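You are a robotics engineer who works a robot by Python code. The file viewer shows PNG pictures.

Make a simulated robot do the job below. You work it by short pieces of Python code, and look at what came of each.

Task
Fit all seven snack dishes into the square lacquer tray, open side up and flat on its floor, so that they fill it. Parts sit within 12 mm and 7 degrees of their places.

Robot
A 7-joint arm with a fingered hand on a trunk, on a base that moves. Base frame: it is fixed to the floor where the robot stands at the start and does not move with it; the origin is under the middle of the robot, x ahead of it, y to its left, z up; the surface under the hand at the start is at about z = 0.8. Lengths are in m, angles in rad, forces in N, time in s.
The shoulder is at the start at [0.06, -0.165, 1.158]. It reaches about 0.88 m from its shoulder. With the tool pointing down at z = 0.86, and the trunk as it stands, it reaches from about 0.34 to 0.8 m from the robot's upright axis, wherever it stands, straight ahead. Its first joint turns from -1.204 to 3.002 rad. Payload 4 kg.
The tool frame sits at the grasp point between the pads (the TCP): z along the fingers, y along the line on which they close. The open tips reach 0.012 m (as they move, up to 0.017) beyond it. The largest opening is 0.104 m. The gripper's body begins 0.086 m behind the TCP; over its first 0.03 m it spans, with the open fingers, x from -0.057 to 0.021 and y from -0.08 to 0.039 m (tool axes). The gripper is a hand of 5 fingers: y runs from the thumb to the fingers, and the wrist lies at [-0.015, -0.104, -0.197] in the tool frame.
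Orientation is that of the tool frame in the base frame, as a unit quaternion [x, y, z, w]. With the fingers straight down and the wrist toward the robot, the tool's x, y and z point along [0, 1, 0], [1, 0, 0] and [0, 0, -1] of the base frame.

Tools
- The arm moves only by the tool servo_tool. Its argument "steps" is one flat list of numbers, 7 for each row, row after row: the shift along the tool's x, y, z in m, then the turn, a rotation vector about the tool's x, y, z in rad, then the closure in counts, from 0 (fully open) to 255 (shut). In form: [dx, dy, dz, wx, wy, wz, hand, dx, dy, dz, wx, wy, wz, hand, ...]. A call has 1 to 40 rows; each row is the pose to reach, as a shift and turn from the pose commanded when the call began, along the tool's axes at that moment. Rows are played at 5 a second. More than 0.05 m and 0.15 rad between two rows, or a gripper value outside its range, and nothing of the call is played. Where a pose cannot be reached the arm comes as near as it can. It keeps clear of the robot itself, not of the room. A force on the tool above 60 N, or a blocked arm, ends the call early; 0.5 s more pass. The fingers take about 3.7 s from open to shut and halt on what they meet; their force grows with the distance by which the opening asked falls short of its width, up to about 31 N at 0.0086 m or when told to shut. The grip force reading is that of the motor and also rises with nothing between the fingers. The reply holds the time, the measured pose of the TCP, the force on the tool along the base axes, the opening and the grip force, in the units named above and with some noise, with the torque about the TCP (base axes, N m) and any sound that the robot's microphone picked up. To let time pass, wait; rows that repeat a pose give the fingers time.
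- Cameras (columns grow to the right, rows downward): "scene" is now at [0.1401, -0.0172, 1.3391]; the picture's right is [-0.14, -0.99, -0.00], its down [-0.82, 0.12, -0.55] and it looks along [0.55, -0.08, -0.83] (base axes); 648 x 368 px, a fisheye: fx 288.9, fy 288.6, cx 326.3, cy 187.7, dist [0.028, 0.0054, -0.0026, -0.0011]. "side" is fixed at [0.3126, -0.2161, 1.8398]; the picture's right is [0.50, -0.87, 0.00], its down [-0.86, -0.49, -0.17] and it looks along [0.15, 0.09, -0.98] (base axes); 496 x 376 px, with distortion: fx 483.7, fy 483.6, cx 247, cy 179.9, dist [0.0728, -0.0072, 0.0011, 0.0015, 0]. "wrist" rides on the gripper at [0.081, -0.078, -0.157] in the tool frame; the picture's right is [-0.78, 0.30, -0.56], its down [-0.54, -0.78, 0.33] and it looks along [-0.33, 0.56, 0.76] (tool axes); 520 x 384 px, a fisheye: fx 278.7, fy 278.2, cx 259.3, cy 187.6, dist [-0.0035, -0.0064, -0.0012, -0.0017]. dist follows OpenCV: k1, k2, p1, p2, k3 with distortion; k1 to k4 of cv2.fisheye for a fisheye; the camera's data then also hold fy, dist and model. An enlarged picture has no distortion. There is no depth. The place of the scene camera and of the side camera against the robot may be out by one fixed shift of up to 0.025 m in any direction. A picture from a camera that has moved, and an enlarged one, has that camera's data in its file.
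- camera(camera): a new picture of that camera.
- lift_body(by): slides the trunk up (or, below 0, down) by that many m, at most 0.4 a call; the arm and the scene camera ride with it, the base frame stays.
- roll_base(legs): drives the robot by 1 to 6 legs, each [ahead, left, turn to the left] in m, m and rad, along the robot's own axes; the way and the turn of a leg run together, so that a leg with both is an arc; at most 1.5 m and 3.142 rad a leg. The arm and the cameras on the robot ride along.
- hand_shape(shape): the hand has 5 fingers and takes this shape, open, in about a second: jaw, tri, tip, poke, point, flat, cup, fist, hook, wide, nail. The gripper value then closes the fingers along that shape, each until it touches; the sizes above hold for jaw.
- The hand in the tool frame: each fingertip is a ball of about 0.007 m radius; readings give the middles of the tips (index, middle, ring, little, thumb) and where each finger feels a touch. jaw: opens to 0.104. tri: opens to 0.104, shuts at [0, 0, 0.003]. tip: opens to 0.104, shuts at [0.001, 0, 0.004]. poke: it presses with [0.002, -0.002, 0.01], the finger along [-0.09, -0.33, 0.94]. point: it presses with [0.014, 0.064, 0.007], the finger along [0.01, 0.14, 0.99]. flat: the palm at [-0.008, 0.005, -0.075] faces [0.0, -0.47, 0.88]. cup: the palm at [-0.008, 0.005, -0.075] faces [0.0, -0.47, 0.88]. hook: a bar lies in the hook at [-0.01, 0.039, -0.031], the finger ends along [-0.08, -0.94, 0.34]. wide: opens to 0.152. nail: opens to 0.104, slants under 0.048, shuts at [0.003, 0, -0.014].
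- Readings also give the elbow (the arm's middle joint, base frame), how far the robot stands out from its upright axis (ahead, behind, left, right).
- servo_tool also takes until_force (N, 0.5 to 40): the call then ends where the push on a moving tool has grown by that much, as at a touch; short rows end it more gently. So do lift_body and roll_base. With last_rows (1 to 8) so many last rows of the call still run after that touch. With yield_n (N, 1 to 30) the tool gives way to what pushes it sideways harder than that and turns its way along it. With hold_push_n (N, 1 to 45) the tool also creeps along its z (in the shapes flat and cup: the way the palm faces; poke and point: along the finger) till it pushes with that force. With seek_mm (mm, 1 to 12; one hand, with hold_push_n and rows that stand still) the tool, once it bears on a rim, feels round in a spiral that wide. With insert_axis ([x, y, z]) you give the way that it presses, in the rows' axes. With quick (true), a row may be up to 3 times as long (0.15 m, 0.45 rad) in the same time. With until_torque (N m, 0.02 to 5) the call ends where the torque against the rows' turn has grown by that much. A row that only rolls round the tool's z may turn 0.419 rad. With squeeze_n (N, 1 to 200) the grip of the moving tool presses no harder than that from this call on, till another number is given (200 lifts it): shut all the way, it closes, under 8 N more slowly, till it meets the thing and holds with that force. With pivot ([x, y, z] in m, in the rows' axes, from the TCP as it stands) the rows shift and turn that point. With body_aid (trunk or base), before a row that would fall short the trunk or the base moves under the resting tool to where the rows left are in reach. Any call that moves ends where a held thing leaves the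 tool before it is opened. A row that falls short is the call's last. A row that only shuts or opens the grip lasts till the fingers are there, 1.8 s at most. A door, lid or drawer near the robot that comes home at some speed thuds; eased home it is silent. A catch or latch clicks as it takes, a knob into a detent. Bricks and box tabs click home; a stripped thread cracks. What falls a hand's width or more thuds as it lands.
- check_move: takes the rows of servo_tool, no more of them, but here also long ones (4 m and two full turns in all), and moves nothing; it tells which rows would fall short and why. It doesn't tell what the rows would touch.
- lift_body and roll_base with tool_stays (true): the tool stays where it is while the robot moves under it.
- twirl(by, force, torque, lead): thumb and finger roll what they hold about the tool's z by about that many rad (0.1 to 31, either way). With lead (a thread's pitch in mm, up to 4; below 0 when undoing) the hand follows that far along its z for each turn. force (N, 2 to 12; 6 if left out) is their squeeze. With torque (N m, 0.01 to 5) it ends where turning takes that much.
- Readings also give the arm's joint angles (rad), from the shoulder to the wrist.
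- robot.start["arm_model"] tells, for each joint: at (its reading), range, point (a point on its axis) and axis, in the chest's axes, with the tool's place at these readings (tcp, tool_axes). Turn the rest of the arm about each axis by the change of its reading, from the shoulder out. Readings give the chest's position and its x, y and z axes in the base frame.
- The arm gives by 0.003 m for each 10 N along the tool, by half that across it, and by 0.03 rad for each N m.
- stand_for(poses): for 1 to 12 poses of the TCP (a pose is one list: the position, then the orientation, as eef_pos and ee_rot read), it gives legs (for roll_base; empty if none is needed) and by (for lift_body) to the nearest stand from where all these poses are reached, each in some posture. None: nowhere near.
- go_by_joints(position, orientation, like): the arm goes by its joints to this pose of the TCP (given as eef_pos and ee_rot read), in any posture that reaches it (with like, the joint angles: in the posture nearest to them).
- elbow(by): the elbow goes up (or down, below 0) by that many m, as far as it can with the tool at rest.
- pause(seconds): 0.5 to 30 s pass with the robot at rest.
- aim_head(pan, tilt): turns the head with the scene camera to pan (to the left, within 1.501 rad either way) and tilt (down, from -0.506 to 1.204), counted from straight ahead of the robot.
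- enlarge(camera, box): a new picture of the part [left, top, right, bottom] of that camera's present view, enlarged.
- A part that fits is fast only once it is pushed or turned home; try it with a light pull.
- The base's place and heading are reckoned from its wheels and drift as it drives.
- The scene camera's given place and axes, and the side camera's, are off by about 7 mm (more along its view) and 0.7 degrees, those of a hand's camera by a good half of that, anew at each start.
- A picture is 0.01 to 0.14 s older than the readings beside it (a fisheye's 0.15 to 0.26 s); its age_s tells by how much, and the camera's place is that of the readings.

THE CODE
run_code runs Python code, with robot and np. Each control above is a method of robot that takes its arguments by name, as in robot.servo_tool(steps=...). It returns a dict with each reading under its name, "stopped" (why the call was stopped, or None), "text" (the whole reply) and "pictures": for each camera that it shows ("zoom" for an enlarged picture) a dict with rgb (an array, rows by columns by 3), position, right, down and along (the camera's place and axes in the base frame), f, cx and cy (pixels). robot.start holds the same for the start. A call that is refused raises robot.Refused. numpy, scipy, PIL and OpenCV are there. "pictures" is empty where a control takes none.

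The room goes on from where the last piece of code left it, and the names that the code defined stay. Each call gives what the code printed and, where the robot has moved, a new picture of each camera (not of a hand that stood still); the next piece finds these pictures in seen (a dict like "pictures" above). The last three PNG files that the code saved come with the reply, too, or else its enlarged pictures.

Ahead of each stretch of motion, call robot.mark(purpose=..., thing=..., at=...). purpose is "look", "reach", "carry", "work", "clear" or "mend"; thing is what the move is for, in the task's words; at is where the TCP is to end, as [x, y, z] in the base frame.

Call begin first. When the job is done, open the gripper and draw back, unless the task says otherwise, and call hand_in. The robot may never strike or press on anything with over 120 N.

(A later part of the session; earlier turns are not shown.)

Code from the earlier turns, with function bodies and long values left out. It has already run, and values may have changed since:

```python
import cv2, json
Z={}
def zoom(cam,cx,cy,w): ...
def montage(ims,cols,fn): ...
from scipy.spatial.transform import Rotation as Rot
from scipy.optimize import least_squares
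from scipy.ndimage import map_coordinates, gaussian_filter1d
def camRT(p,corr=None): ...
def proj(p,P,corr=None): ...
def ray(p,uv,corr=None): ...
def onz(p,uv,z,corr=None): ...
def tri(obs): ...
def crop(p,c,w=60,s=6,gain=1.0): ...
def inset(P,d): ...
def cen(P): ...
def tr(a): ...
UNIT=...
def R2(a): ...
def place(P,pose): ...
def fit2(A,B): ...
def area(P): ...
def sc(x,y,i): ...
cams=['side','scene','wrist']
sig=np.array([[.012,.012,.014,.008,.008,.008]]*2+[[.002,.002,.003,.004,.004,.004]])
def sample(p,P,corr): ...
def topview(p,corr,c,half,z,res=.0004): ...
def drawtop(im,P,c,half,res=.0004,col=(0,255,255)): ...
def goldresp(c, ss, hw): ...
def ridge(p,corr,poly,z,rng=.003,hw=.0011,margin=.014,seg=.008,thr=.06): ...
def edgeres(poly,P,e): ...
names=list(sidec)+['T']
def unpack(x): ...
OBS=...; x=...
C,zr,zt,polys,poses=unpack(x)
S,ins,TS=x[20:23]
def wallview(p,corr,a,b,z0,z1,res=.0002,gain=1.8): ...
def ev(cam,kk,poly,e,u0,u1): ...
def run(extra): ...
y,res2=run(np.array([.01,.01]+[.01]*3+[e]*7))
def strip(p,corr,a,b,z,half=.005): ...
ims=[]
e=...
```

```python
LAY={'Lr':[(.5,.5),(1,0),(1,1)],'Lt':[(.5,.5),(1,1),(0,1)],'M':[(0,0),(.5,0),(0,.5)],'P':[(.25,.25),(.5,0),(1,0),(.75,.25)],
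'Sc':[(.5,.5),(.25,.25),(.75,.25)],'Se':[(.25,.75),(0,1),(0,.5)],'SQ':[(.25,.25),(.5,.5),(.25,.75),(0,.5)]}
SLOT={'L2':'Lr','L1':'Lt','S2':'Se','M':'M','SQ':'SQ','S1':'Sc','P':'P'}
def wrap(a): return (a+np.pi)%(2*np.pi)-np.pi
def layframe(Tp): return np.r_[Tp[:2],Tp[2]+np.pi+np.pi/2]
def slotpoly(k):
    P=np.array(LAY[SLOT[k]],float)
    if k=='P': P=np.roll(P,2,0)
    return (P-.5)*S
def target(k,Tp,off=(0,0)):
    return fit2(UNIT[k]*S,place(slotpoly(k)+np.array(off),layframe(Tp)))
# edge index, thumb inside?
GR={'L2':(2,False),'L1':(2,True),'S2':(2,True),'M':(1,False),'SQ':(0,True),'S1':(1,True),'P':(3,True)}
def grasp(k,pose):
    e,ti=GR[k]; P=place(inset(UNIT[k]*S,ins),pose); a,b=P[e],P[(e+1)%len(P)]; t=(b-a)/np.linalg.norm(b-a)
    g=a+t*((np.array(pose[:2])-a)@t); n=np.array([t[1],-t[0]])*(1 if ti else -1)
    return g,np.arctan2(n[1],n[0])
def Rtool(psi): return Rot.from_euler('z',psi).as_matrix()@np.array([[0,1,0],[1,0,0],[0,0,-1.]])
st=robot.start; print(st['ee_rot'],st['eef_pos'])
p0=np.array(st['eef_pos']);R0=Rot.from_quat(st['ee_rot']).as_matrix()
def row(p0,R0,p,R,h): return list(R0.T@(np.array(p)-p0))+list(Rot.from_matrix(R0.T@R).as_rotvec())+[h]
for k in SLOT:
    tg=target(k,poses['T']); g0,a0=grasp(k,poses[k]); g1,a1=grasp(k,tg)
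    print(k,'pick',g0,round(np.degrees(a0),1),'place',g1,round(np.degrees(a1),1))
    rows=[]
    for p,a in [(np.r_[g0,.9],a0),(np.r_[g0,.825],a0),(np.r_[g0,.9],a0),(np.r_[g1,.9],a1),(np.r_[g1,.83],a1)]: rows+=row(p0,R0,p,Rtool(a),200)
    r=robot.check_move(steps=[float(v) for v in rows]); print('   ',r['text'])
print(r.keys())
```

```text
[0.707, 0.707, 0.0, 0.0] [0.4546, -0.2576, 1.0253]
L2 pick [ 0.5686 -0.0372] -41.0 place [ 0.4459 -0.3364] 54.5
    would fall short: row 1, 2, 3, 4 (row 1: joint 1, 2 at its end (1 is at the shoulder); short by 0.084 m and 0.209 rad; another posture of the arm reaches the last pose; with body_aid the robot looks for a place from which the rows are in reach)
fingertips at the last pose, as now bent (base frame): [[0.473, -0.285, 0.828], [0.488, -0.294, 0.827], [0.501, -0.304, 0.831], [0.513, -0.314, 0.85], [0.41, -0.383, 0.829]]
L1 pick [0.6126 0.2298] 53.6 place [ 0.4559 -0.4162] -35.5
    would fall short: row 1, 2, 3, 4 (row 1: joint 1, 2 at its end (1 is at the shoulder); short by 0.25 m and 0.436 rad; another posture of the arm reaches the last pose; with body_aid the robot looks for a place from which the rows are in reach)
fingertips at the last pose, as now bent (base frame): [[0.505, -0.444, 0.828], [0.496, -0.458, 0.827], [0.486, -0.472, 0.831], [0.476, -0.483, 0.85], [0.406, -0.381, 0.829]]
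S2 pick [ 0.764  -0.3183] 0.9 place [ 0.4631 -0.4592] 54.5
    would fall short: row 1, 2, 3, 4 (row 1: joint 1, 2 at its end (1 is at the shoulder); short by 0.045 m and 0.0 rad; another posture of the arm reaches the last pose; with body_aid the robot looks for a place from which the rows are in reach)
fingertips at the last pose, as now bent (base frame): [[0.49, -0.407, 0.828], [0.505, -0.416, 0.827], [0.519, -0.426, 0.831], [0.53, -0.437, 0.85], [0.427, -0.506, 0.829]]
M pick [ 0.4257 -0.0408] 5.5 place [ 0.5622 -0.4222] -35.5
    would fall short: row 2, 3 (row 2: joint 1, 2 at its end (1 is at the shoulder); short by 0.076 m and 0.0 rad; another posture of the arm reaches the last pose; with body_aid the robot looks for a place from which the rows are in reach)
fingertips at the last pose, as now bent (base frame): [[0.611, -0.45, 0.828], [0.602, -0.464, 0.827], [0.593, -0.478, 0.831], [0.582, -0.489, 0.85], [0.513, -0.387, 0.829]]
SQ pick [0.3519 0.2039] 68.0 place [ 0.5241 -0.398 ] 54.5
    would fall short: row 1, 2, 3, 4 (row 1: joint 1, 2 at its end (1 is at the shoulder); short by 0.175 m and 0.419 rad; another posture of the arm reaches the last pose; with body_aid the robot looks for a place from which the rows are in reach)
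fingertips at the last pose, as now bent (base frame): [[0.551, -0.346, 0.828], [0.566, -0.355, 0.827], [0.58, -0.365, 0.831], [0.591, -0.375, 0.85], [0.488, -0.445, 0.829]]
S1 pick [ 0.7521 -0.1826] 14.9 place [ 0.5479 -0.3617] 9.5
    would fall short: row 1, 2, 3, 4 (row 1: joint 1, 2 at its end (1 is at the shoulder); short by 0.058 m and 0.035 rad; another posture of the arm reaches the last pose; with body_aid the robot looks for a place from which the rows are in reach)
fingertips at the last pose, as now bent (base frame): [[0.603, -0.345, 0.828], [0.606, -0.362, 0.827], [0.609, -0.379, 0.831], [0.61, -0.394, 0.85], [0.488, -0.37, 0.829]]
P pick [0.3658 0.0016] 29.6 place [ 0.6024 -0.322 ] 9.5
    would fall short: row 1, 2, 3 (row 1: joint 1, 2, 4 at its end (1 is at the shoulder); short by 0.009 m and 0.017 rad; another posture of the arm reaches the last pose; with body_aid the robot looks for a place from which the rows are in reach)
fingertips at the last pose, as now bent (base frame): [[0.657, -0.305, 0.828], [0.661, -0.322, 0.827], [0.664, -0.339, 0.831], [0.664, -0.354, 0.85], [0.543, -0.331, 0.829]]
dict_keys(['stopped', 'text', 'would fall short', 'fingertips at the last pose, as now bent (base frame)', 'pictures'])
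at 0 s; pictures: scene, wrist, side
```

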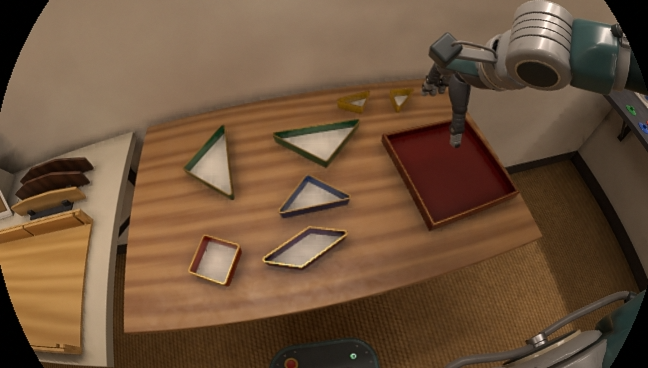

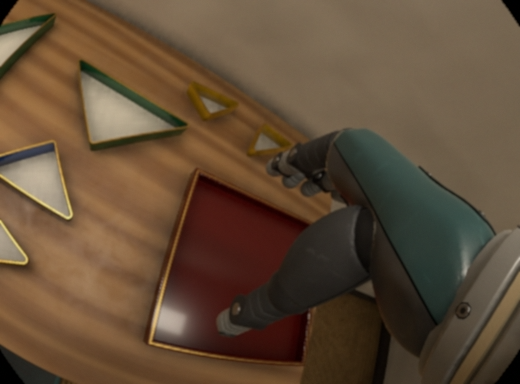

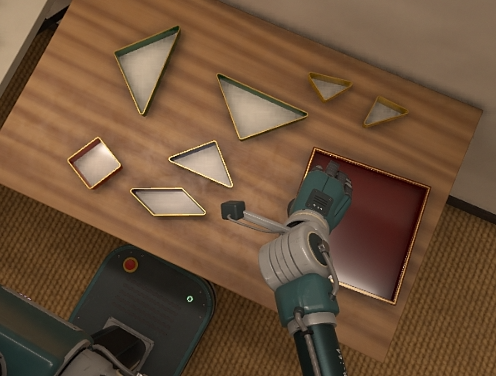

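```python
AM=st['arm_model']; q_at=np.array(AM['at']); QR=np.array(AM['range']); JP=np.array(AM['point']); JA=np.array(AM['axis']); JA/=np.linalg.norm(JA,axis=1,keepdims=True)
chest0=np.array(st['chest position']); CA=np.array(st['chest axes']).T
TA=np.array(AM['tool_axes']).T
def fk(qv,chest=chest0):
    R=np.eye(3);t=np.zeros(3);pts=[]
    for i in range(7):
        pts.append(R@JP[i]+t)
        Ri=cv2.Rodrigues(JA[i]*(qv[i]-q_at[i]))[0]; t=t+R@(JP[i]-Ri@JP[i]); R=R@Ri
    return CA@(R@np.array(AM['tcp'])+t)+chest,CA@R@TA,np.array(pts)@CA.T+chest
print(fk(q_at))
def ik(p,R,q0,chest=chest0,w=.01):
    def f(qv):
        a,b,_=fk(qv,chest); return np.r_[(a-p)*10,cv2.Rodrigues(b@R.T)[0].ravel()*3,w*(qv-q0)]
    so=least_squares(f,np.clip(q0,QR[:,0]+.06,QR[:,1]-.06),bounds=(QR[:,0]+.05,QR[:,1]-.05))
    return so.x,np.linalg.norm(so.fun[:3])/10,np.linalg.norm(so.fun[3:6])/3
qn=np.array([.6,.7,-.5,1.5,1.3,0,.5])
for k in SLOT:
    tg=target(k,poses['T'])
    for g,a in [grasp(k,poses[k]),grasp(k,tg)]:
        qv,e1,e2=ik(np.r_[g,.825],Rtool(a),qn); pts=fk(qv)[2]
        wr=np.r_[g,.825]+Rtool(a)@np.array([-.015,-.104,-.197])
        print(k,qv.round(2),round(e1,4),round(e2,3),'elbow',pts[3].round(2),'d',np.linalg.norm(wr-pts[1]).round(3))
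for k in SLOT:
    g,a=grasp(k,poses[k]); g1,a1=grasp(k,target(k,poses['T']))
    r=robot.stand_for(poses=[[float(v) for v in np.r_[gg,z,Rot.from_matrix(Rtool(aa)).as_quat()]] for gg,aa in [(g,a),(g1,a1)] for z in (.825,.9)]); print(k,r['text'])
```

```text
(array([ 0.453 , -0.2535,  1.027 ]), array([[-0.    ,  1.    ,  0.0004],
       [ 1.    , -0.    , -0.0022],
       [-0.0022,  0.0004, -1.    ]]), array([[ 0.0604, -0.094 ,  1.1576],
       [ 0.0604, -0.164 ,  1.1576],
       [ 0.0691, -0.2498,  1.2122],
       [ 0.1094, -0.4483,  1.3386],
       [ 0.1955, -0.3987,  1.3072],
       [ 0.3486, -0.268 ,  1.2243],
       [ 0.3816, -0.2681,  1.1804]]))
L2 [ 0.85  0.29 -1.03  1.65  0.2  -1.92  1.56] 0.0 0.0 elbow [ 0.32 -0.24  0.95] d 0.478
L2 [ 0.27  1.41 -0.54  1.77  1.87 -0.87 -0.91] 0.0 0.0 elbow [ 0.09 -0.5   1.1 ] d 0.45
L1 [ 1.14 -0.08 -1.24  0.98  0.98 -0.96  0.05] 0.0 0.0 elbow [ 0.37 -0.12  1.02] d 0.601
L1 [ 0.3   1.48 -0.68  2.01  0.66 -1.07  1.41] 0.0 0.0 elbow [ 0.09 -0.5   1.12] d 0.389
S2 [ 1.15  0.53 -0.92  0.65  1.02 -0.88 -0.  ] 0.0 0.0 elbow [ 0.34 -0.32  1.05] d 0.638
S2 [ 0.23  1.27 -0.27  1.33  1.9  -1.21 -1.24] 0.0 0.0 elbow [ 0.1  -0.49  1.06] d 0.543
M [ 0.54  0.63 -0.97  2.28  0.27 -1.64  1.03] 0.0 0.0 elbow [ 0.22 -0.35  0.92] d 0.312
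M [ 0.57  1.12 -0.66  1.65  0.64 -1.21  1.07] 0.0 0.0 elbow [ 0.16 -0.46  1.03] d 0.479
SQ [ 0.92  0.2  -1.4   1.97  0.7  -1.23  0.46] 0.0 0.0 elbow [ 0.33 -0.21  0.96] d 0.4
SQ [ 0.55  1.13 -0.51  1.32  1.75 -1.21 -1.08] 0.0 0.0 elbow [ 0.16 -0.47  1.03] d 0.546
S1 [ 1.12  0.47 -1.    0.89  1.01 -0.93  0.05] 0.0 0.0 elbow [ 0.34 -0.3   1.03] d 0.613
S1 [ 0.59  1.24 -0.76  1.68  1.14 -0.83  0.23] 0.0 0.0 elbow [ 0.14 -0.48  1.06] d 0.47
P [ 0.52  0.66 -1.05  2.39  0.37 -1.49  0.79] 0.0 0.0 elbow [ 0.21 -0.36  0.92] d 0.279
P [ 0.75  1.04 -0.82  1.55  1.05 -0.93  0.24] 0.0 0.0 elbow [ 0.2  -0.45  1.03] d 0.5
L2 legs: []
by: 0.0
L1 legs: [[0.075, 0.075, 0.0]]
by: 0.0
S2 legs: [[0.15, 0.0, 0.0]]
by: 0.0
M legs: []
by: 0.0
SQ legs: []
by: -0.1
S1 legs: [[0.075, 0.0, 0.0]]
by: -0.1
P legs: []
by: 0.0
at 0 s; pictures: scene, wrist, side
```

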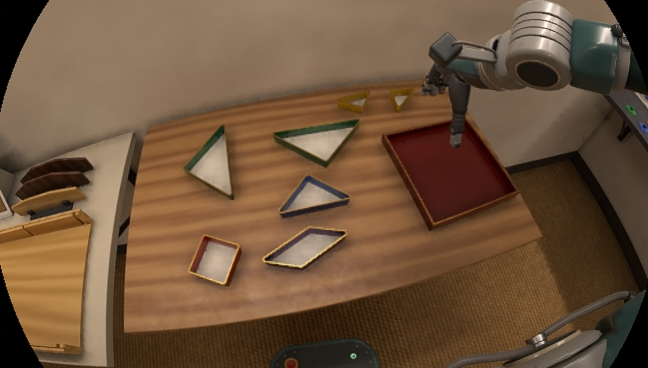

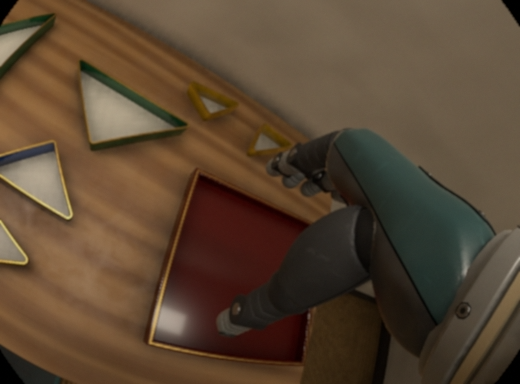

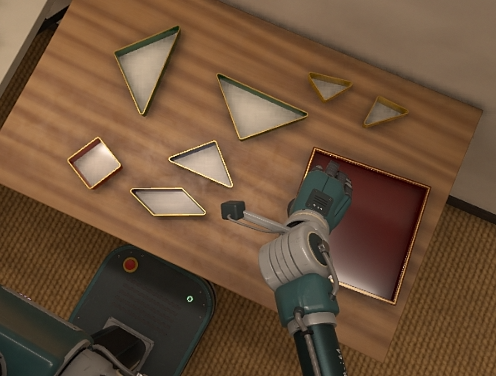

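```python
def ikz(p,R,q0,ez,chest=chest0):
    def f(qv):
        a,b,pt=fk(qv,chest); return np.r_[(a-p)*10,cv2.Rodrigues(b@R.T)[0].ravel()*3,.001*(qv-q0),.5*(pt[3,2]-ez)]
    so=least_squares(f,np.clip(q0,QR[:,0]+.06,QR[:,1]-.06),bounds=(QR[:,0]+.05,QR[:,1]-.05))
    return so.x,np.linalg.norm(so.fun[:3])/10
g,a=grasp('L2',poses['L2'])
for z in [.93,.825]:
  for ez in [1.0,1.04,1.08,1.12,1.16]:
    qv,e1=ikz(np.r_[g,z],Rtool(a),qn,ez); print(z,ez,qv.round(2),round(e1,4),fk(qv)[2][3].round(2))
qv,_=ikz(np.r_[g,.93],Rtool(a),qn,1.10)
for u in np.linspace(0,1,9):
    p,R,pt=fk(q_at+(qv-q_at)*u); print(p,R[:,2],pt[3])
```

```text
0.93 1.0 [ 1.31  0.4  -1.33  1.73  0.72 -1.96  1.82] 0.0003 [ 0.37 -0.28  1.08]
0.93 1.04 [ 1.31  0.4  -1.34  1.73  0.72 -1.96  1.82] 0.0001 [ 0.37 -0.28  1.08]
0.93 1.08 [ 1.31  0.4  -1.34  1.73  0.72 -1.96  1.82] 0.0 [ 0.37 -0.28  1.08]
0.93 1.12 [ 1.45  0.42 -1.51  1.73  0.86 -1.86  1.92] 0.0 [ 0.38 -0.28  1.12]
0.93 1.16 [ 1.58  0.41 -1.68  1.73  0.99 -1.76  2.  ] 0.0 [ 0.38 -0.28  1.16]
0.825 1.0 [ 1.05  0.37 -1.29  1.65  0.46 -1.85  1.78] 0.0 [ 0.34 -0.27  1.  ]
0.825 1.04 [ 1.19  0.4  -1.48  1.65  0.61 -1.77  1.91] 0.0 [ 0.36 -0.28  1.04]
0.825 1.08 [ 1.33  0.39 -1.67  1.65  0.75 -1.69  2.02] 0.0 [ 0.37 -0.28  1.08]
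0.825 1.12 [ 1.47  0.37 -1.85  1.65  0.88 -1.58  2.11] 0.0 [ 0.38 -0.27  1.12]
0.825 1.16 [ 1.6   0.32 -2.03  1.65  1.   -1.47  2.19] 0.0 [ 0.39 -0.25  1.16]
[ 0.453  -0.2535  1.027 ] [ 0.0004 -0.0022 -1.    ] [ 0.1094 -0.4483  1.3386]
[ 0.4574 -0.3187  1.0143] [ 0.0295  0.1154 -0.9929] [ 0.0764 -0.4831  1.2755]
[ 0.4597 -0.3477  0.9775] [ 0.0353  0.2437 -0.9692] [ 0.0698 -0.5014  1.2031]
[ 0.4702 -0.3371  0.9316] [ 0.0126  0.3576 -0.9338] [ 0.091  -0.5023  1.133 ]
[ 0.4896 -0.293   0.8929] [-0.0383  0.4296 -0.9022] [ 0.1366 -0.4859  1.0767]
[ 0.5129 -0.228   0.8717] [-0.1017  0.4359 -0.8942] [ 0.1986 -0.4534  1.0429]
[ 0.5348 -0.1568  0.8715] [-0.1441  0.3625 -0.9208] [ 0.2664 -0.4066  1.0363]
[ 0.5532 -0.0913  0.8912] [-0.122   0.2106 -0.97  ] [ 0.3286 -0.3483  1.0569]
[ 0.5686 -0.0372  0.93  ] [-0.  0. -1.] [ 0.3748 -0.2815  1.1   ]
at 0 s; pictures: none, as the robot has not moved
```

```python
fl=lambda v:[float(a) for a in np.ravel(v)]
qv,_=ikz(np.r_[g,.98],Rtool(a),qn,1.18); print(qv,min(fk(q_at+(qv-q_at)*u)[0][2] for u in np.linspace(0,1,21)))
robot.mark(purpose='reach',thing='first large triangular snack dish',at=fl(np.r_[g,.828]))
r=robot.hand_shape(shape='tri'); print(r['fingertips'])
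r=robot.go_by_joints(position=fl(np.r_[g,.98]),orientation=fl(Rot.from_matrix(Rtool(a)).as_quat()),like=fl(qv)); print(r['text'])
```

```text
[ 1.6431  0.4189 -1.6022  1.7306  1.0426 -1.8282  1.9506] 0.9074851514249334
[[0.0087, 0.0581, 0.0026], [-0.0091, 0.0597, 0.0044], [-0.0242, -0.0071, -0.0529], [-0.0374, -0.0077, -0.0543], [-0.0004, -0.0596, 0.0022]]
time_s: 5.7
eef_pos: [0.5687, -0.0369, 0.9795]
ee_rot: [0.91, 0.416, 0.0, 0.0]
contact_force: [-0.6, -1.2, -0.3]
wrist_torque: [0.0, 0.01, 0.02]
gripper_width: 0.1021
grasp_force: 0.1
shape: tri
fingertips: [[0.0087, 0.0581, 0.0026], [-0.0091, 0.0597, 0.0044], [-0.0248, -0.0079, -0.0554], [-0.0369, -0.0089, -0.0619], [0.0004, -0.0596, 0.0027]]
joint angles: [1.651, 0.414, -1.595, 1.738, 1.049, -1.841, 1.955]
elbow: [0.3731, -0.2829, 1.1793]
trunk travel left (down, up): [-0.653, 0.257]
robot x, y, heading: [-0.0029, 0.0004, 0.0]
stands out: [0.629, 0.24, 0.24, 0.344]
chest position: [0.0028, -0.0025, 1.1536]
chest axes: [[1.0, 0.0, -0.003], [0.0, 1.0, 0.0016], [0.003, -0.0016, 1.0]]
head pan, tilt: [-0.145, 0.983]
at 6 s; pictures: scene, wrist, side
```

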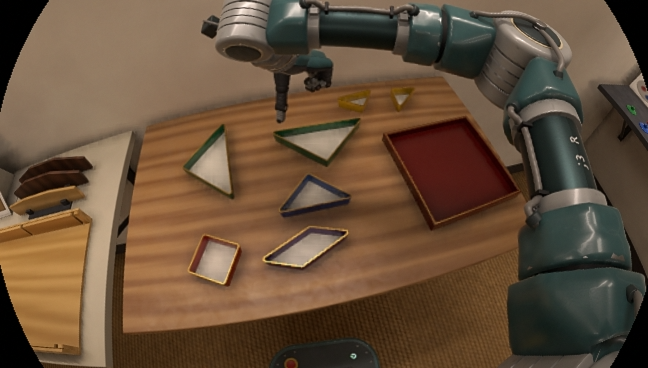

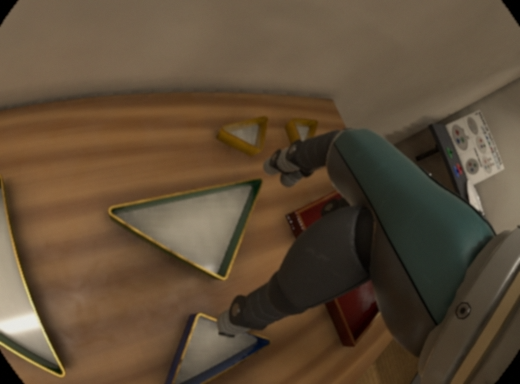

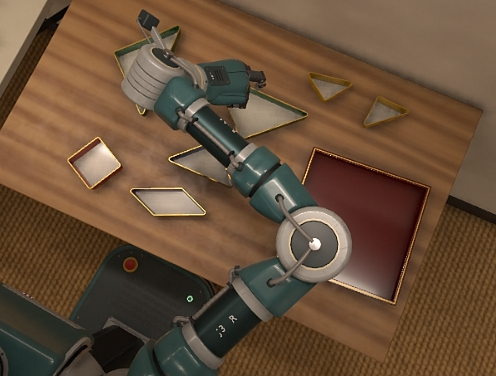

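```python
from scipy.special import erf
SZ={'side':(496,376),'scene':(648,368),'wrist':(520,384)}
def zoom3(cam,full,P,corr,pad=6):
    W,H=SZ[cam]; uv=proj(full,P,corr); lo=uv.min(0)-pad; hi=uv.max(0)+pad
    lo=np.maximum(lo,0); hi=np.minimum(hi,[W,H])
    if (hi-lo).min()<12: return None
    c=(lo+hi)/2; asp=H/W if cam=='side' else 1.
    w=max(hi[0]-lo[0],(hi[1]-lo[1])/asp,W/6); h=min(w*asp,H); w=min(w,W)
    l=min(max(c[0]-w/2,0),W-w); t=min(max(c[1]-h/2,0),H-h)
    p=robot.enlarge(camera=cam,box=[int(round(v)) for v in (l,t,l+w,t+h)])['pictures']['zoom']; p['cam']=cam
    return p
def P3(P,z): return np.c_[P,np.full(len(P),z)]
BL={'side':.55,'scene':.8,'wrist':1.2}
for (cam,kk),p in Z.items(): p['cam']=cam
def ridge2(p,corr,poly,rng=.002,tray=False,margin=.014,seg=.012,thr=.05):
    out=[]; ss=np.arange(-rng-.0045,rng+.0045,.0001); Rc,tc=camRT(p,corr); hw=.0011 if tray else .001
    for e in range(len(poly)):
        a,b=poly[e],poly[(e+1)%len(poly)]
        L=np.linalg.norm(b-a); t=(b-a)/L; n=np.array([-t[1],t[0],0]); n/=np.linalg.norm(n)
        m=max(2,int((L-2*margin)/seg))
        for u in margin+(np.arange(m)+.5)*(L-2*margin)/m:
            uu=u+np.linspace(-seg/2,seg/2,19)*.9; X=a+u*t
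            if (X-tc)@Rc[:,2]<.03: continue
            c,ok=sample(p,a+uu[:,None,None]*t+ss[None,:,None]*n,corr)
            if not ok.all(): continue
            c=c.mean(0); resp=goldresp(c,ss,.0011); resp[np.abs(ss)>rng]=0; i=np.argmax(resp)
            if resp[i]<thr: continue
            uv=proj(p,np.array([X,X+t*.001,X+n*.001]),corr); d1=uv[1]-uv[0]; d2=uv[2]-uv[0]
            px=.001/(abs(d1[0]*d2[1]-d1[1]*d2[0])/np.linalg.norm(d1)); sg=np.hypot(px*BL[p['cam']],.00012)
            cot=((tc-X)@n)/(tc[2]-X[2])
            sl=0 if tray else max(0,.0004-.0011*cot); sr=0 if tray else max(0,.0004+.0011*cot)
            win=(ss>ss[i]-hw-sl-.0012-sg)&(ss<ss[i]+hw+sr+.0012+sg); s_=ss[win]; cw=c[win]
            best=None
            for s0 in ss[i]+np.arange(-.0009,.00091,.00005):
                F=lambda v:.5*(1+erf((s_-v)/sg/1.414))
                f0,f1,f2,f3=F(s0-hw-sl),F(s0-hw),F(s0+hw),F(s0+hw+sr)
                for al in ((.5,) if tray else (.35,.6,.85)):
                    A=np.stack([1-f0,f1-f2+al*(f0-f1+f2-f3),f3],1); co=np.linalg.solve(A.T@A+1e-6*np.eye(3),A.T@cw)
                    er=(((A@co-cw)*[1,1.3,.7])**2).mean()
                    if best is None or er<best[0]: best=(er,s0)
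            out.append((e,*proj(p,X+best[1]*n,corr)[0],px,resp[i]))
    return np.array(out).reshape(-1,5)
VIEWS=[(0,cams.index(cam),'T' if kk[0]=='T' else kk,p) for (cam,kk),p in Z.items()]
def look(vid,todo):
    for cam,ks in todo.items():
        c=cams.index(cam); full=robot.camera(camera=cam)['pictures'][cam]
        for k in ks:
            p=zoom3(cam,full,P3(polys[k],zr),C[c])
            if p is not None: VIEWS.append((vid,c,k,p))
look(1,{'wrist':['L2','S1','M','L1','T'],'side':['T'],'scene':['T','L2','SQ']})
montage([v[3]['rgb'] for v in VIEWS if v[0]==1],3,'a.png')
def ba(x,rng,verbose=True):
    C,zr,zt,polys,poses=unpack(x); OBS=[]
    for vid,c,k,p in VIEWS:
        o=ridge2(p,C[c]+VC.get((vid,c),0),P3(polys[k],zt if k=='T' else zr),rng if vid==max(v[0] for v in VIEWS) else .0015,k=='T')
        if len(o): OBS.append((vid,c,k,p,o))
    keys=sorted({(v,c) for v,c,*_ in OBS if c>0}); vs=np.array([.0004]*3+[.001]*3)
    def res(y,split=False):
        C,zr,zt,polys,poses=unpack(y[:47]); V=y[47:].reshape(-1,6); r=[np.r_[(C/sig).ravel(),(V/vs).ravel()]]
        for vid,c,k,p,o in OBS:
            cc=C[c]+(V[keys.index((vid,c))] if c else 0)
            r.append(edgeres(polys[k],onz(p,o[:,1:3],zt if k=='T' else zr,cc),o[:,0].astype(int))/.0004*.25/y[22])
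        if split: return r
        d=np.concatenate(r[1:]); return np.r_[r[0],np.sign(d)*np.sqrt(np.log1p((d/.6)**2))*.6]
    y=least_squares(res,np.r_[x,np.concatenate([VC.get(k,np.zeros(6)) for k in keys])],x_scale='jac',ftol=1e-10).x
    for k,v in zip(keys,y[47:].reshape(-1,6)): VC[k]=v
    if verbose:
        for (vid,c,k,p,o),r in zip(OBS,res(y,True)[1:]): print(vid,cams[c],k,len(o),'rms',round(r.std()*.4,2),[float(round(np.median(r[o[:,0]==e])*.4,2)) for e in np.unique(o[:,0])])
        print(y[:18].reshape(3,6),y[18:23],VC)
    return y[:47]
VC={}
x=ba(x,.006,False); x=ba(x,.0015)
C,zr,zt,polys,poses=unpack(x); S,ins,TS=x[20:23]; print(poses)
```

```text
0 side L1 38 rms 0.61 [-0.2, -0.0, 0.01]
0 side L2 38 rms 0.06 [-0.1, -0.04, -0.1]
0 side S1 14 rms 0.08 [-0.09, 0.02, -0.16]
0 side S2 14 rms 0.25 [0.47, -0.12, -0.06]
0 side SQ 16 rms 0.06 [0.07, 0.16, 0.06, 0.01]
0 side M 24 rms 1.12 [0.0, -2.29, 0.05]
0 side P 22 rms 0.46 [0.0, -0.01, -0.07, 0.01]
0 side T 41 rms 0.46 [-0.19, -2.21, 0.1, -0.1]
0 scene L1 38 rms 0.31 [-0.04, -0.07, -0.07]
0 scene L2 38 rms 0.36 [0.03, 0.79, 0.15]
0 scene S1 14 rms 0.43 [-0.0, -0.19, 0.07]
0 scene S2 14 rms 0.39 [0.03, 0.11, 0.87]
0 scene SQ 16 rms 0.1 [0.11, -0.02, 0.05, 0.0]
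0 scene M 24 rms 0.4 [0.02, -0.02, 0.0]
0 scene P 22 rms 1.03 [-0.01, -0.01, 1.85, -0.08]
0 scene T 69 rms 0.08 [-0.05, 0.1, 0.05, 0.1]
0 wrist L2 38 rms 0.21 [0.18, 0.03, 0.0]
0 wrist S1 14 rms 0.22 [0.18, 0.0, 0.12]
0 wrist S2 14 rms 0.28 [-0.06, 0.24, 0.62]
0 wrist M 20 rms 0.44 [0.01, 0.0, 0.05]
0 wrist T 43 rms 0.75 [0.17, 0.02, 0.61]
0 wrist T 9 rms 0.01 [0.12, 0.11]
0 wrist T 7 rms 0.09 [-0.16, 0.01]
0 wrist T 11 rms 0.06 [-0.1, 0.03]
0 side T 11 rms 0.12 [0.11, 0.27]
0 side T 10 rms 0.14 [-0.03, 0.25]
0 side T 9 rms 0.04 [-0.11, -0.06]
0 scene T 25 rms 0.04 [0.05, -0.05]
0 scene T 21 rms 0.02 [-0.05, -0.0]
0 scene T 31 rms 0.07 [-0.15, -0.05]
1 wrist L2 38 rms 0.67 [-0.0, 0.0, -0.22]
1 wrist S1 14 rms 0.4 [-0.28, 0.05, -0.25]
1 wrist M 12 rms 0.63 [-0.08, 0.38, -0.11]
1 wrist L1 31 rms 1.3 [0.06, -2.05, -0.21]
1 wrist T 22 rms 0.15 [0.19, -0.01, -0.0]
1 side T 42 rms 0.34 [-0.09, -2.21, 0.01, -0.1]
1 scene T 72 rms 0.03 [-0.05, -0.0, -0.0, -0.01]
1 scene L2 38 rms 0.39 [-0.01, 0.81, 0.11]
1 scene SQ 16 rms 0.1 [-0.0, -0.04, 0.08, -0.01]
[[ 0.0099 -0.0012 -0.0056 -0.0061 -0.0058  0.01  ]
 [ 0.0092 -0.0059  0.0021 -0.019  -0.0071  0.0016]
 [ 0.0002  0.0006  0.0002  0.0004 -0.      0.0008]] [0.8344 0.8342 0.2425 0.0024 0.2498] {(0, 1): array([-0.0001, -0.    , -0.    , -0.0003,  0.0001, -0.0001]), (0, 2): array([ 0.    , -0.    , -0.    , -0.0005,  0.0006, -0.0001]), (1, 1): array([ 0.0001,  0.    ,  0.    , -0.    , -0.0002,  0.0001]), (1, 2): array([-0.    ,  0.0001,  0.    ,  0.0005, -0.0006,  0.0002])}
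{'L1': array([ 0.581 ,  0.1865, -2.2105]), 'L2': array([ 0.61  , -0.0727, -0.7182]), 'S1': array([ 0.7343, -0.1874, -0.5299]), 'S2': array([ 0.7371, -0.3188, -3.1279]), 'SQ': array([0.3372, 0.1679, 2.7584]), 'M': array([ 0.4518, -0.0377,  2.4488]), 'P': array([ 0.3418, -0.0113, -1.0544]), 'T': array([ 0.4907, -0.3713, -2.9775])}
at 6 s; pictures: a.png
```

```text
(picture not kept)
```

```python
def goldresp(c,ss,hw):
    ds=ss[1]-ss[0]; k=int(round((hw+.0006)/ds))
    cs=gaussian_filter1d(c,.0003/ds,axis=0)
    Rr=cs[:,0]+1; g=cs[:,1]/Rr; b=cs[:,2]/Rr
    sat=np.clip((Rr-225)/25,0,1)
    dg=np.maximum(0,np.maximum(.66-g,g-(.73+.28*sat))); db=np.maximum(0,np.maximum(.2-b,b-(.28+.4*sat*np.clip((g-.75)/.22,0,1))))
    like=np.exp(-.5*(dg/.055)**2-.5*(db/.055)**2)*np.clip((Rr-45)/30,0,1)
    l=np.linalg.norm(cs-np.roll(cs,k,0),axis=1); r=np.linalg.norm(cs-np.roll(cs,-k,0),axis=1)
    resp=gaussian_filter1d(like*np.sqrt(l*r)/Rr*np.sqrt(Rr/140),.0003/ds); resp[:k]=0; resp[-k:]=0
    return resp
x=ba(x,.0012,False); C,zr,zt,polys,poses=unpack(x); S,ins,TS=x[20:23]; print(C,x[18:23])
ims=[]
def ev(cam,kk,poly,e,u0,u1):
    a,b=poly[e],poly[(e+1)%len(poly)]; t=(b-a)/np.linalg.norm(b-a); c=cams.index(cam); tc=camRT(Z[cam,kk],C[c])[1]
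    im=wallview(Z[cam,kk],C[c]+VC.get((0,c),0),a+u0*t,a+u1*t,.79,.85)
    cv2.putText(im,'%s %s tan %.2f'%(cam,kk,(tc[2]-.81)/((tc[:2]-a)@[-t[1],t[0]])),(250,290),0,.5,(0,255,255)); ims.append(im)
w=.00125
ev('scene','M',inset(polys['M'],-w),1,.03,.12)
ev('scene','L2',inset(polys['L2'],-w),2,.08,.17)
ev('scene','S1',inset(polys['S1'],-w),2,-.005,.085)
ev('scene','L2',inset(polys['L2'],-w),0,.0,.09)
ev('side','SQ',inset(polys['SQ'],-w),2,-.005,.085)
ev('side','L1',inset(polys['L1'],-w),1,.05,.14)
ev('scene','L2',inset(polys['L2'],w),1,.07,.16)
ev('scene','M',inset(polys['M'],w),2,.03,.12)
ev('scene','SQ',inset(polys['SQ'],w),0,-.005,.085)
ev('scene','S1',inset(polys['S1'],w),1,.01,.1)
ev('side','M',inset(polys['M'],w),0,.01,.1)
ev('side','L2',inset(polys['L2'],w),1,.07,.16)
ev('scene','Tb',inset(polys['T'],-.004),0,.18,.27)
ev('scene','Ta',inset(polys['T'],.004),3,.16,.25)
ev('scene','Ta',inset(polys['T'],-.004),0,-.01,.08)
montage(ims,3,'a.png')
p0=np.array(r['eef_pos']);R0=Rot.from_quat(r['ee_rot']).as_matrix()
for k in SLOT:
    tg=target(k,poses['T']); g0,a0=grasp(k,poses[k]); g1,a1=grasp(k,tg)
    rows=[]
    for p,a in [(np.r_[g0,.89],a0),(np.r_[g0,.825],a0),(np.r_[g0,.89],a0),(np.r_[g1,.89],a1),(np.r_[g1,.83],a1)]: rows+=row(p0,R0,p,Rtool(a),200)
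    print(k,robot.check_move(steps=fl(rows))['would fall short'])
```

```text
[[ 0.0088 -0.0016 -0.0054 -0.0064 -0.0047  0.01  ]
 [ 0.0092 -0.0059  0.0024 -0.0185 -0.007   0.0018]
 [ 0.0002  0.0006  0.0002  0.0008  0.0003  0.0008]] [0.8346 0.8345 0.2419 0.0024 0.2497]
Traceback (most recent call last):
  File "code17", line 40, in <module>
    print(k,robot.check_move(steps=fl(rows))['would fall short'])
            ~~~~~~~~~~~~~~~~~~~~~~~~~~~~~~~~^^^^^^^^^^^^^^^^^^^^
KeyError: 'would fall short'
at 6 s; pictures: scene, wrist, side, a.png
```

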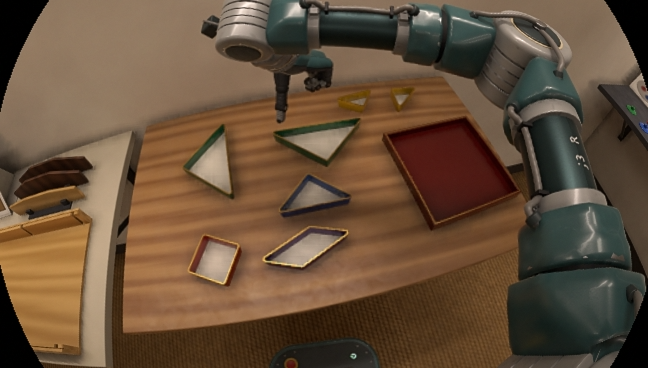

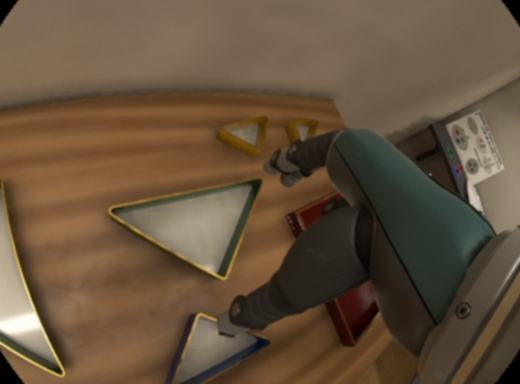

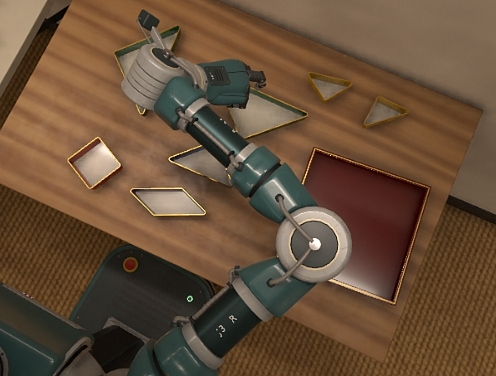

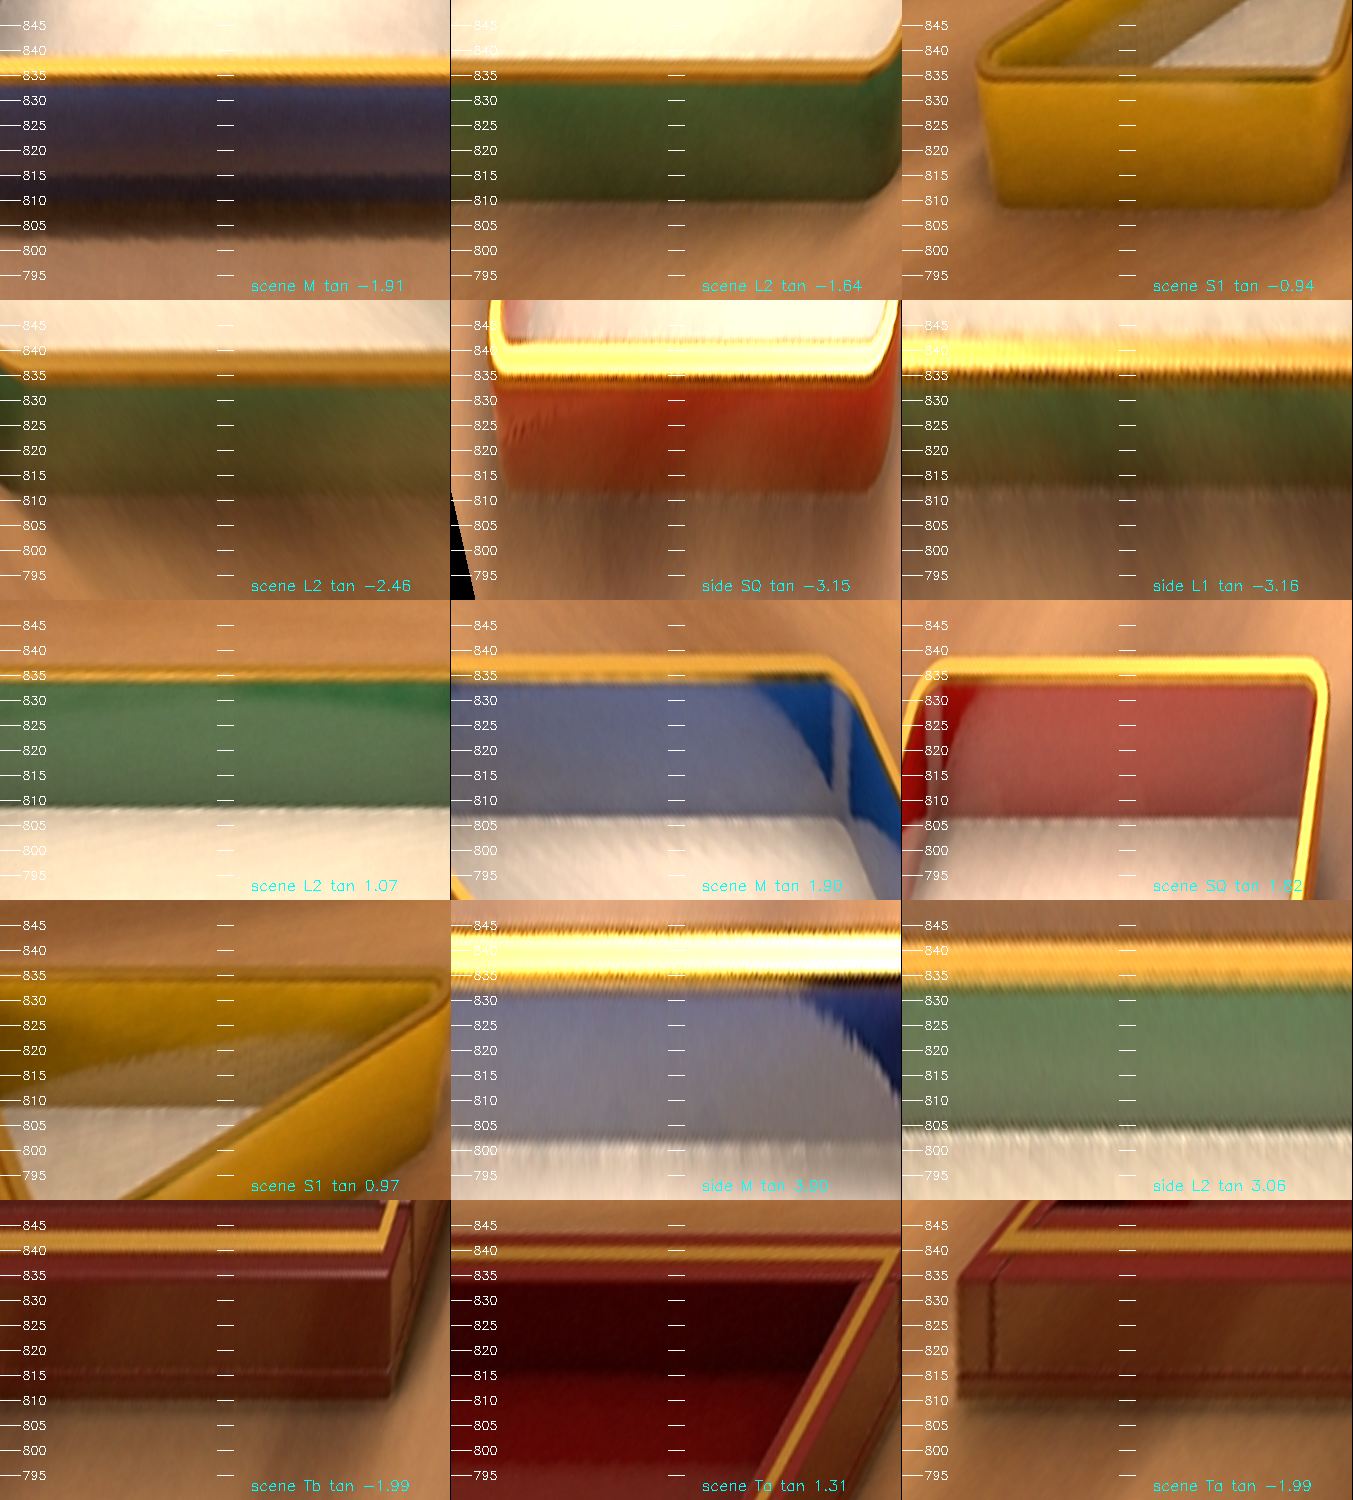

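```python
ZTAB=.8065; ZFL=.8155; HD=.028
def Rt(psi,beta=0): return Rtool(psi)@Rot.from_rotvec([-beta,0,0]).as_matrix()   # beta>0: finger side up
print(Rt(0,.1))
CMD=[np.r_[g,.98],Rtool(np.radians(-41.0))]
print(CMD[0],r['eef_pos'],Rot.from_matrix(CMD[1]).as_quat())
for k in SLOT:
    tg=target(k,poses['T']); g0,a0=grasp(k,poses[k]); g1,a1=grasp(k,tg)
    rows=[]; be=np.radians(-3 if GR[k][1] else 8)
    for p,a in [(np.r_[g0,.89],a0),(np.r_[g0,.825],a0),(np.r_[g0,.89],a0),(np.r_[g1,.89],a1),(np.r_[g1,.83],a1)]: rows+=row(*CMD,p,Rt(a,be),200)
    print(k,robot.check_move(steps=fl(rows))['text'].split('\n')[0])
from scipy.spatial.transform import Slerp
HAND=[0.]
def plan(wps,v=.035,w=.11,smooth=1.0):
    # wps: (pos,R,hand[,v]); corners are rounded, ends eased
    ps=[CMD[0]]+[np.array(a[0],float) for a in wps]; Rs=[CMD[1]]+[a[1] for a in wps]; hs=[HAND[0]]+[a[2] for a in wps]
    T=[0]
    for i,a in enumerate(wps):
        T.append(T[-1]+max(np.linalg.norm(ps[i+1]-ps[i])/(a[3] if len(a)>3 else v),Rot.from_matrix(Rs[i].T@Rs[i+1]).magnitude()/w,abs(hs[i+1]-hs[i])/14,.3))
    pad=smooth; n=int(np.ceil(T[-1]+2*pad)); sl=Slerp(T,Rot.from_matrix(Rs)); ps=np.array(ps); out=[]
    for t in -pad+(np.arange(n)+1)*(T[-1]+2*pad)/n:
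        tt=np.clip(t+np.linspace(-pad,pad,15),0,T[-1])
        out.append((np.array([np.interp(tt,T,ps[:,j]).mean() for j in range(3)]),sl(tt).mean().as_matrix(),float(np.round(np.interp(min(t+pad,T[-1]),T,hs)))))
    return out
LAST=[r]
def brief(r): print({k:r[k] for k in ['stopped','time_s','eef_pos','contact_force','wrist_torque','gripper_width','grasp_force','joint angles']},[l for l in r['text'].split('\n') if l.split(':')[0] not in st])
def play(tr,check=True,**kw):
    assert len(tr)<=40,len(tr)
    rows=fl([row(*CMD,*a) for a in tr])
    if check:
        c=robot.check_move(steps=rows); assert 'would fall short' not in c,c['text']
    r=robot.servo_tool(steps=rows,**kw); LAST[0]=r
    if r['stopped'] is None: CMD[:]=[tr[-1][0].copy(),tr[-1][1].copy()]
    else: CMD[:]=[np.array(r['eef_pos']),Rot.from_quat(r['ee_rot']).as_matrix()]
    HAND[0]=tr[-1][2]; brief(r)
    print('  off cmd mm',((np.array(r['eef_pos'])-CMD[0])*1000).round(1),'deg',np.degrees((Rot.from_quat(r['ee_rot'])*Rot.from_matrix(CMD[1]).inv()).as_rotvec()).round(2))
    return r
```

```text
[[ 0.      0.995   0.0998]
 [ 1.      0.      0.    ]
 [ 0.      0.0998 -0.995 ]]
[ 0.5686 -0.0372  0.98  ] [0.5687, -0.0369, 0.9795] [0.91   0.4147 0.     0.    ]
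L2 every row is in reach
L1 every row is in reach
S2 every row is in reach
M every row is in reach
SQ every row is in reach
S1 every row is in reach
P every row is in reach
at 6 s; pictures: scene, wrist, side
```

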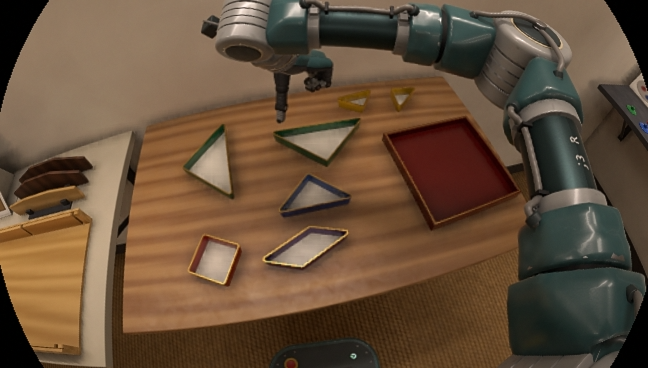

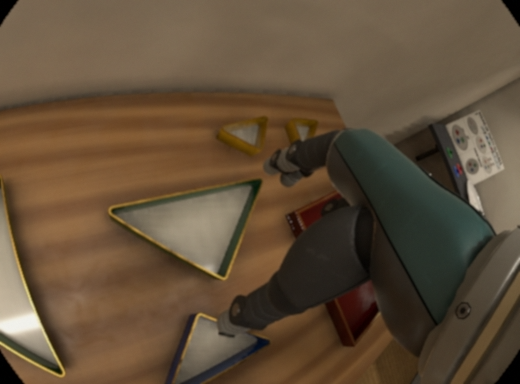

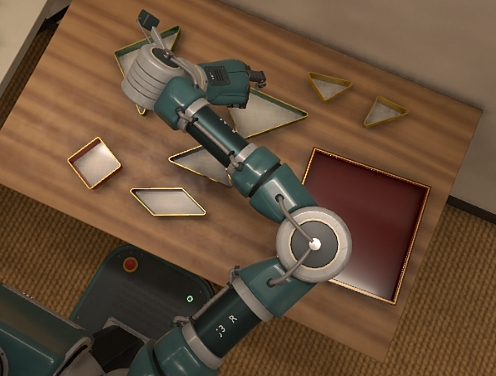

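```python
def grip_pose(k,pose,ztop,depth,beta):
    g,a=grasp(k,pose); R=Rt(a,np.radians(beta)); inw=np.array([np.cos(a),np.sin(a)])*(-1 if GR[k][1] else 1)
    return np.r_[g+inw*depth*.075,ztop-depth]-R[:,2]*.0035,R
pg,Rg=grip_pose('L2',poses['L2'],zr,.013,8)
r=play(plan([(pg+[0,0,.032],Rg,196)]))
print(r['fingertips'])
look(2,{'wrist':['L2','S1'],'scene':['L2','T']})
def tips(r): return np.array(r['eef_pos'])+np.array(r['fingertips'])@Rot.from_quat(r['ee_rot']).as_matrix().T
def handviews(fn='a.png',cs=('wrist','scene'),half=.035):
    ims=[]; r=LAST[0]
    for cam in cs:
        c=cams.index(cam); full=robot.camera(camera=cam)['pictures'][cam]
        p=zoom3(cam,full,np.array(r['eef_pos'])+np.r_[np.eye(3),-np.eye(3)]*half,C[c]); im=np.clip(p['rgb']*1.4,0,255).astype(np.uint8).copy()
        Rc,tc=camRT(p,C[c])
        for X in tips(r)[[0,1,4]]:
            u=proj(p,X,C[c])[0]; cv2.circle(im,(int(u[0]),int(u[1])),int(.007*p['f']/((X-tc)@Rc[:,2])),(0,255,255),1)
        ims.append(im)
    montage(ims,3,fn)
handviews()
x=ba(x,.002,False); C,zr,zt,polys,poses=unpack(x); S,ins,TS=x[20:23]; print(C,x[18:23],VC,poses['L2'],poses['T'])
```

```text
{'stopped': None, 'time_s': 9.2, 'eef_pos': [0.5689, -0.0371, 0.8569], 'contact_force': [0.4, -0.1, 0.1], 'wrist_torque': [-0.03, 0.01, 0.03], 'gripper_width': 0.021, 'grasp_force': 0.0, 'joint angles': [1.504, 0.344, -1.817, 1.721, 0.806, -1.747, 2.145]} ["joints allow a turn about the tool's z of: [1.222, -1.571]"]
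  off cmd mm [-0.3  0.1 -0.2] deg [0.22 0.21 0.06]
[[0.0078, 0.0192, 0.0038], [-0.0086, 0.0188, 0.0045], [-0.0252, -0.0072, -0.0566], [-0.0355, -0.0083, -0.0619], [0.0002, -0.0198, 0.0031]]
[[ 0.0096 -0.0027 -0.0025 -0.0067 -0.0046  0.0104]
 [ 0.0099 -0.0079  0.0042 -0.0186 -0.0068  0.002 ]
 [ 0.0013 -0.0002  0.0009  0.0006  0.0001  0.001 ]] [0.8366 0.8364 0.2406 0.0023 0.2486] {(0, 1): array([-0.0001, -0.0001, -0.    , -0.0003,  0.0001,  0.0001]), (0, 2): array([ 0.    , -0.0002, -0.0001, -0.0004,  0.0006,  0.0002]), (1, 1): array([ 0.0001,  0.    ,  0.    ,  0.0001, -0.0001,  0.0002]), (1, 2): array([ 0.0002, -0.    ,  0.    ,  0.0006, -0.0001,  0.0002]), (2, 1): array([-0.0001,  0.    ,  0.    , -0.0001, -0.0001, -0.0003]), (2, 2): array([-0.0002,  0.0002,  0.    , -0.0001, -0.0005, -0.0003])} [ 0.6103 -0.0738 -0.7183] [ 0.4915 -0.3709 -2.9781]
at 9 s; pictures: scene, wrist, side, a.png
```

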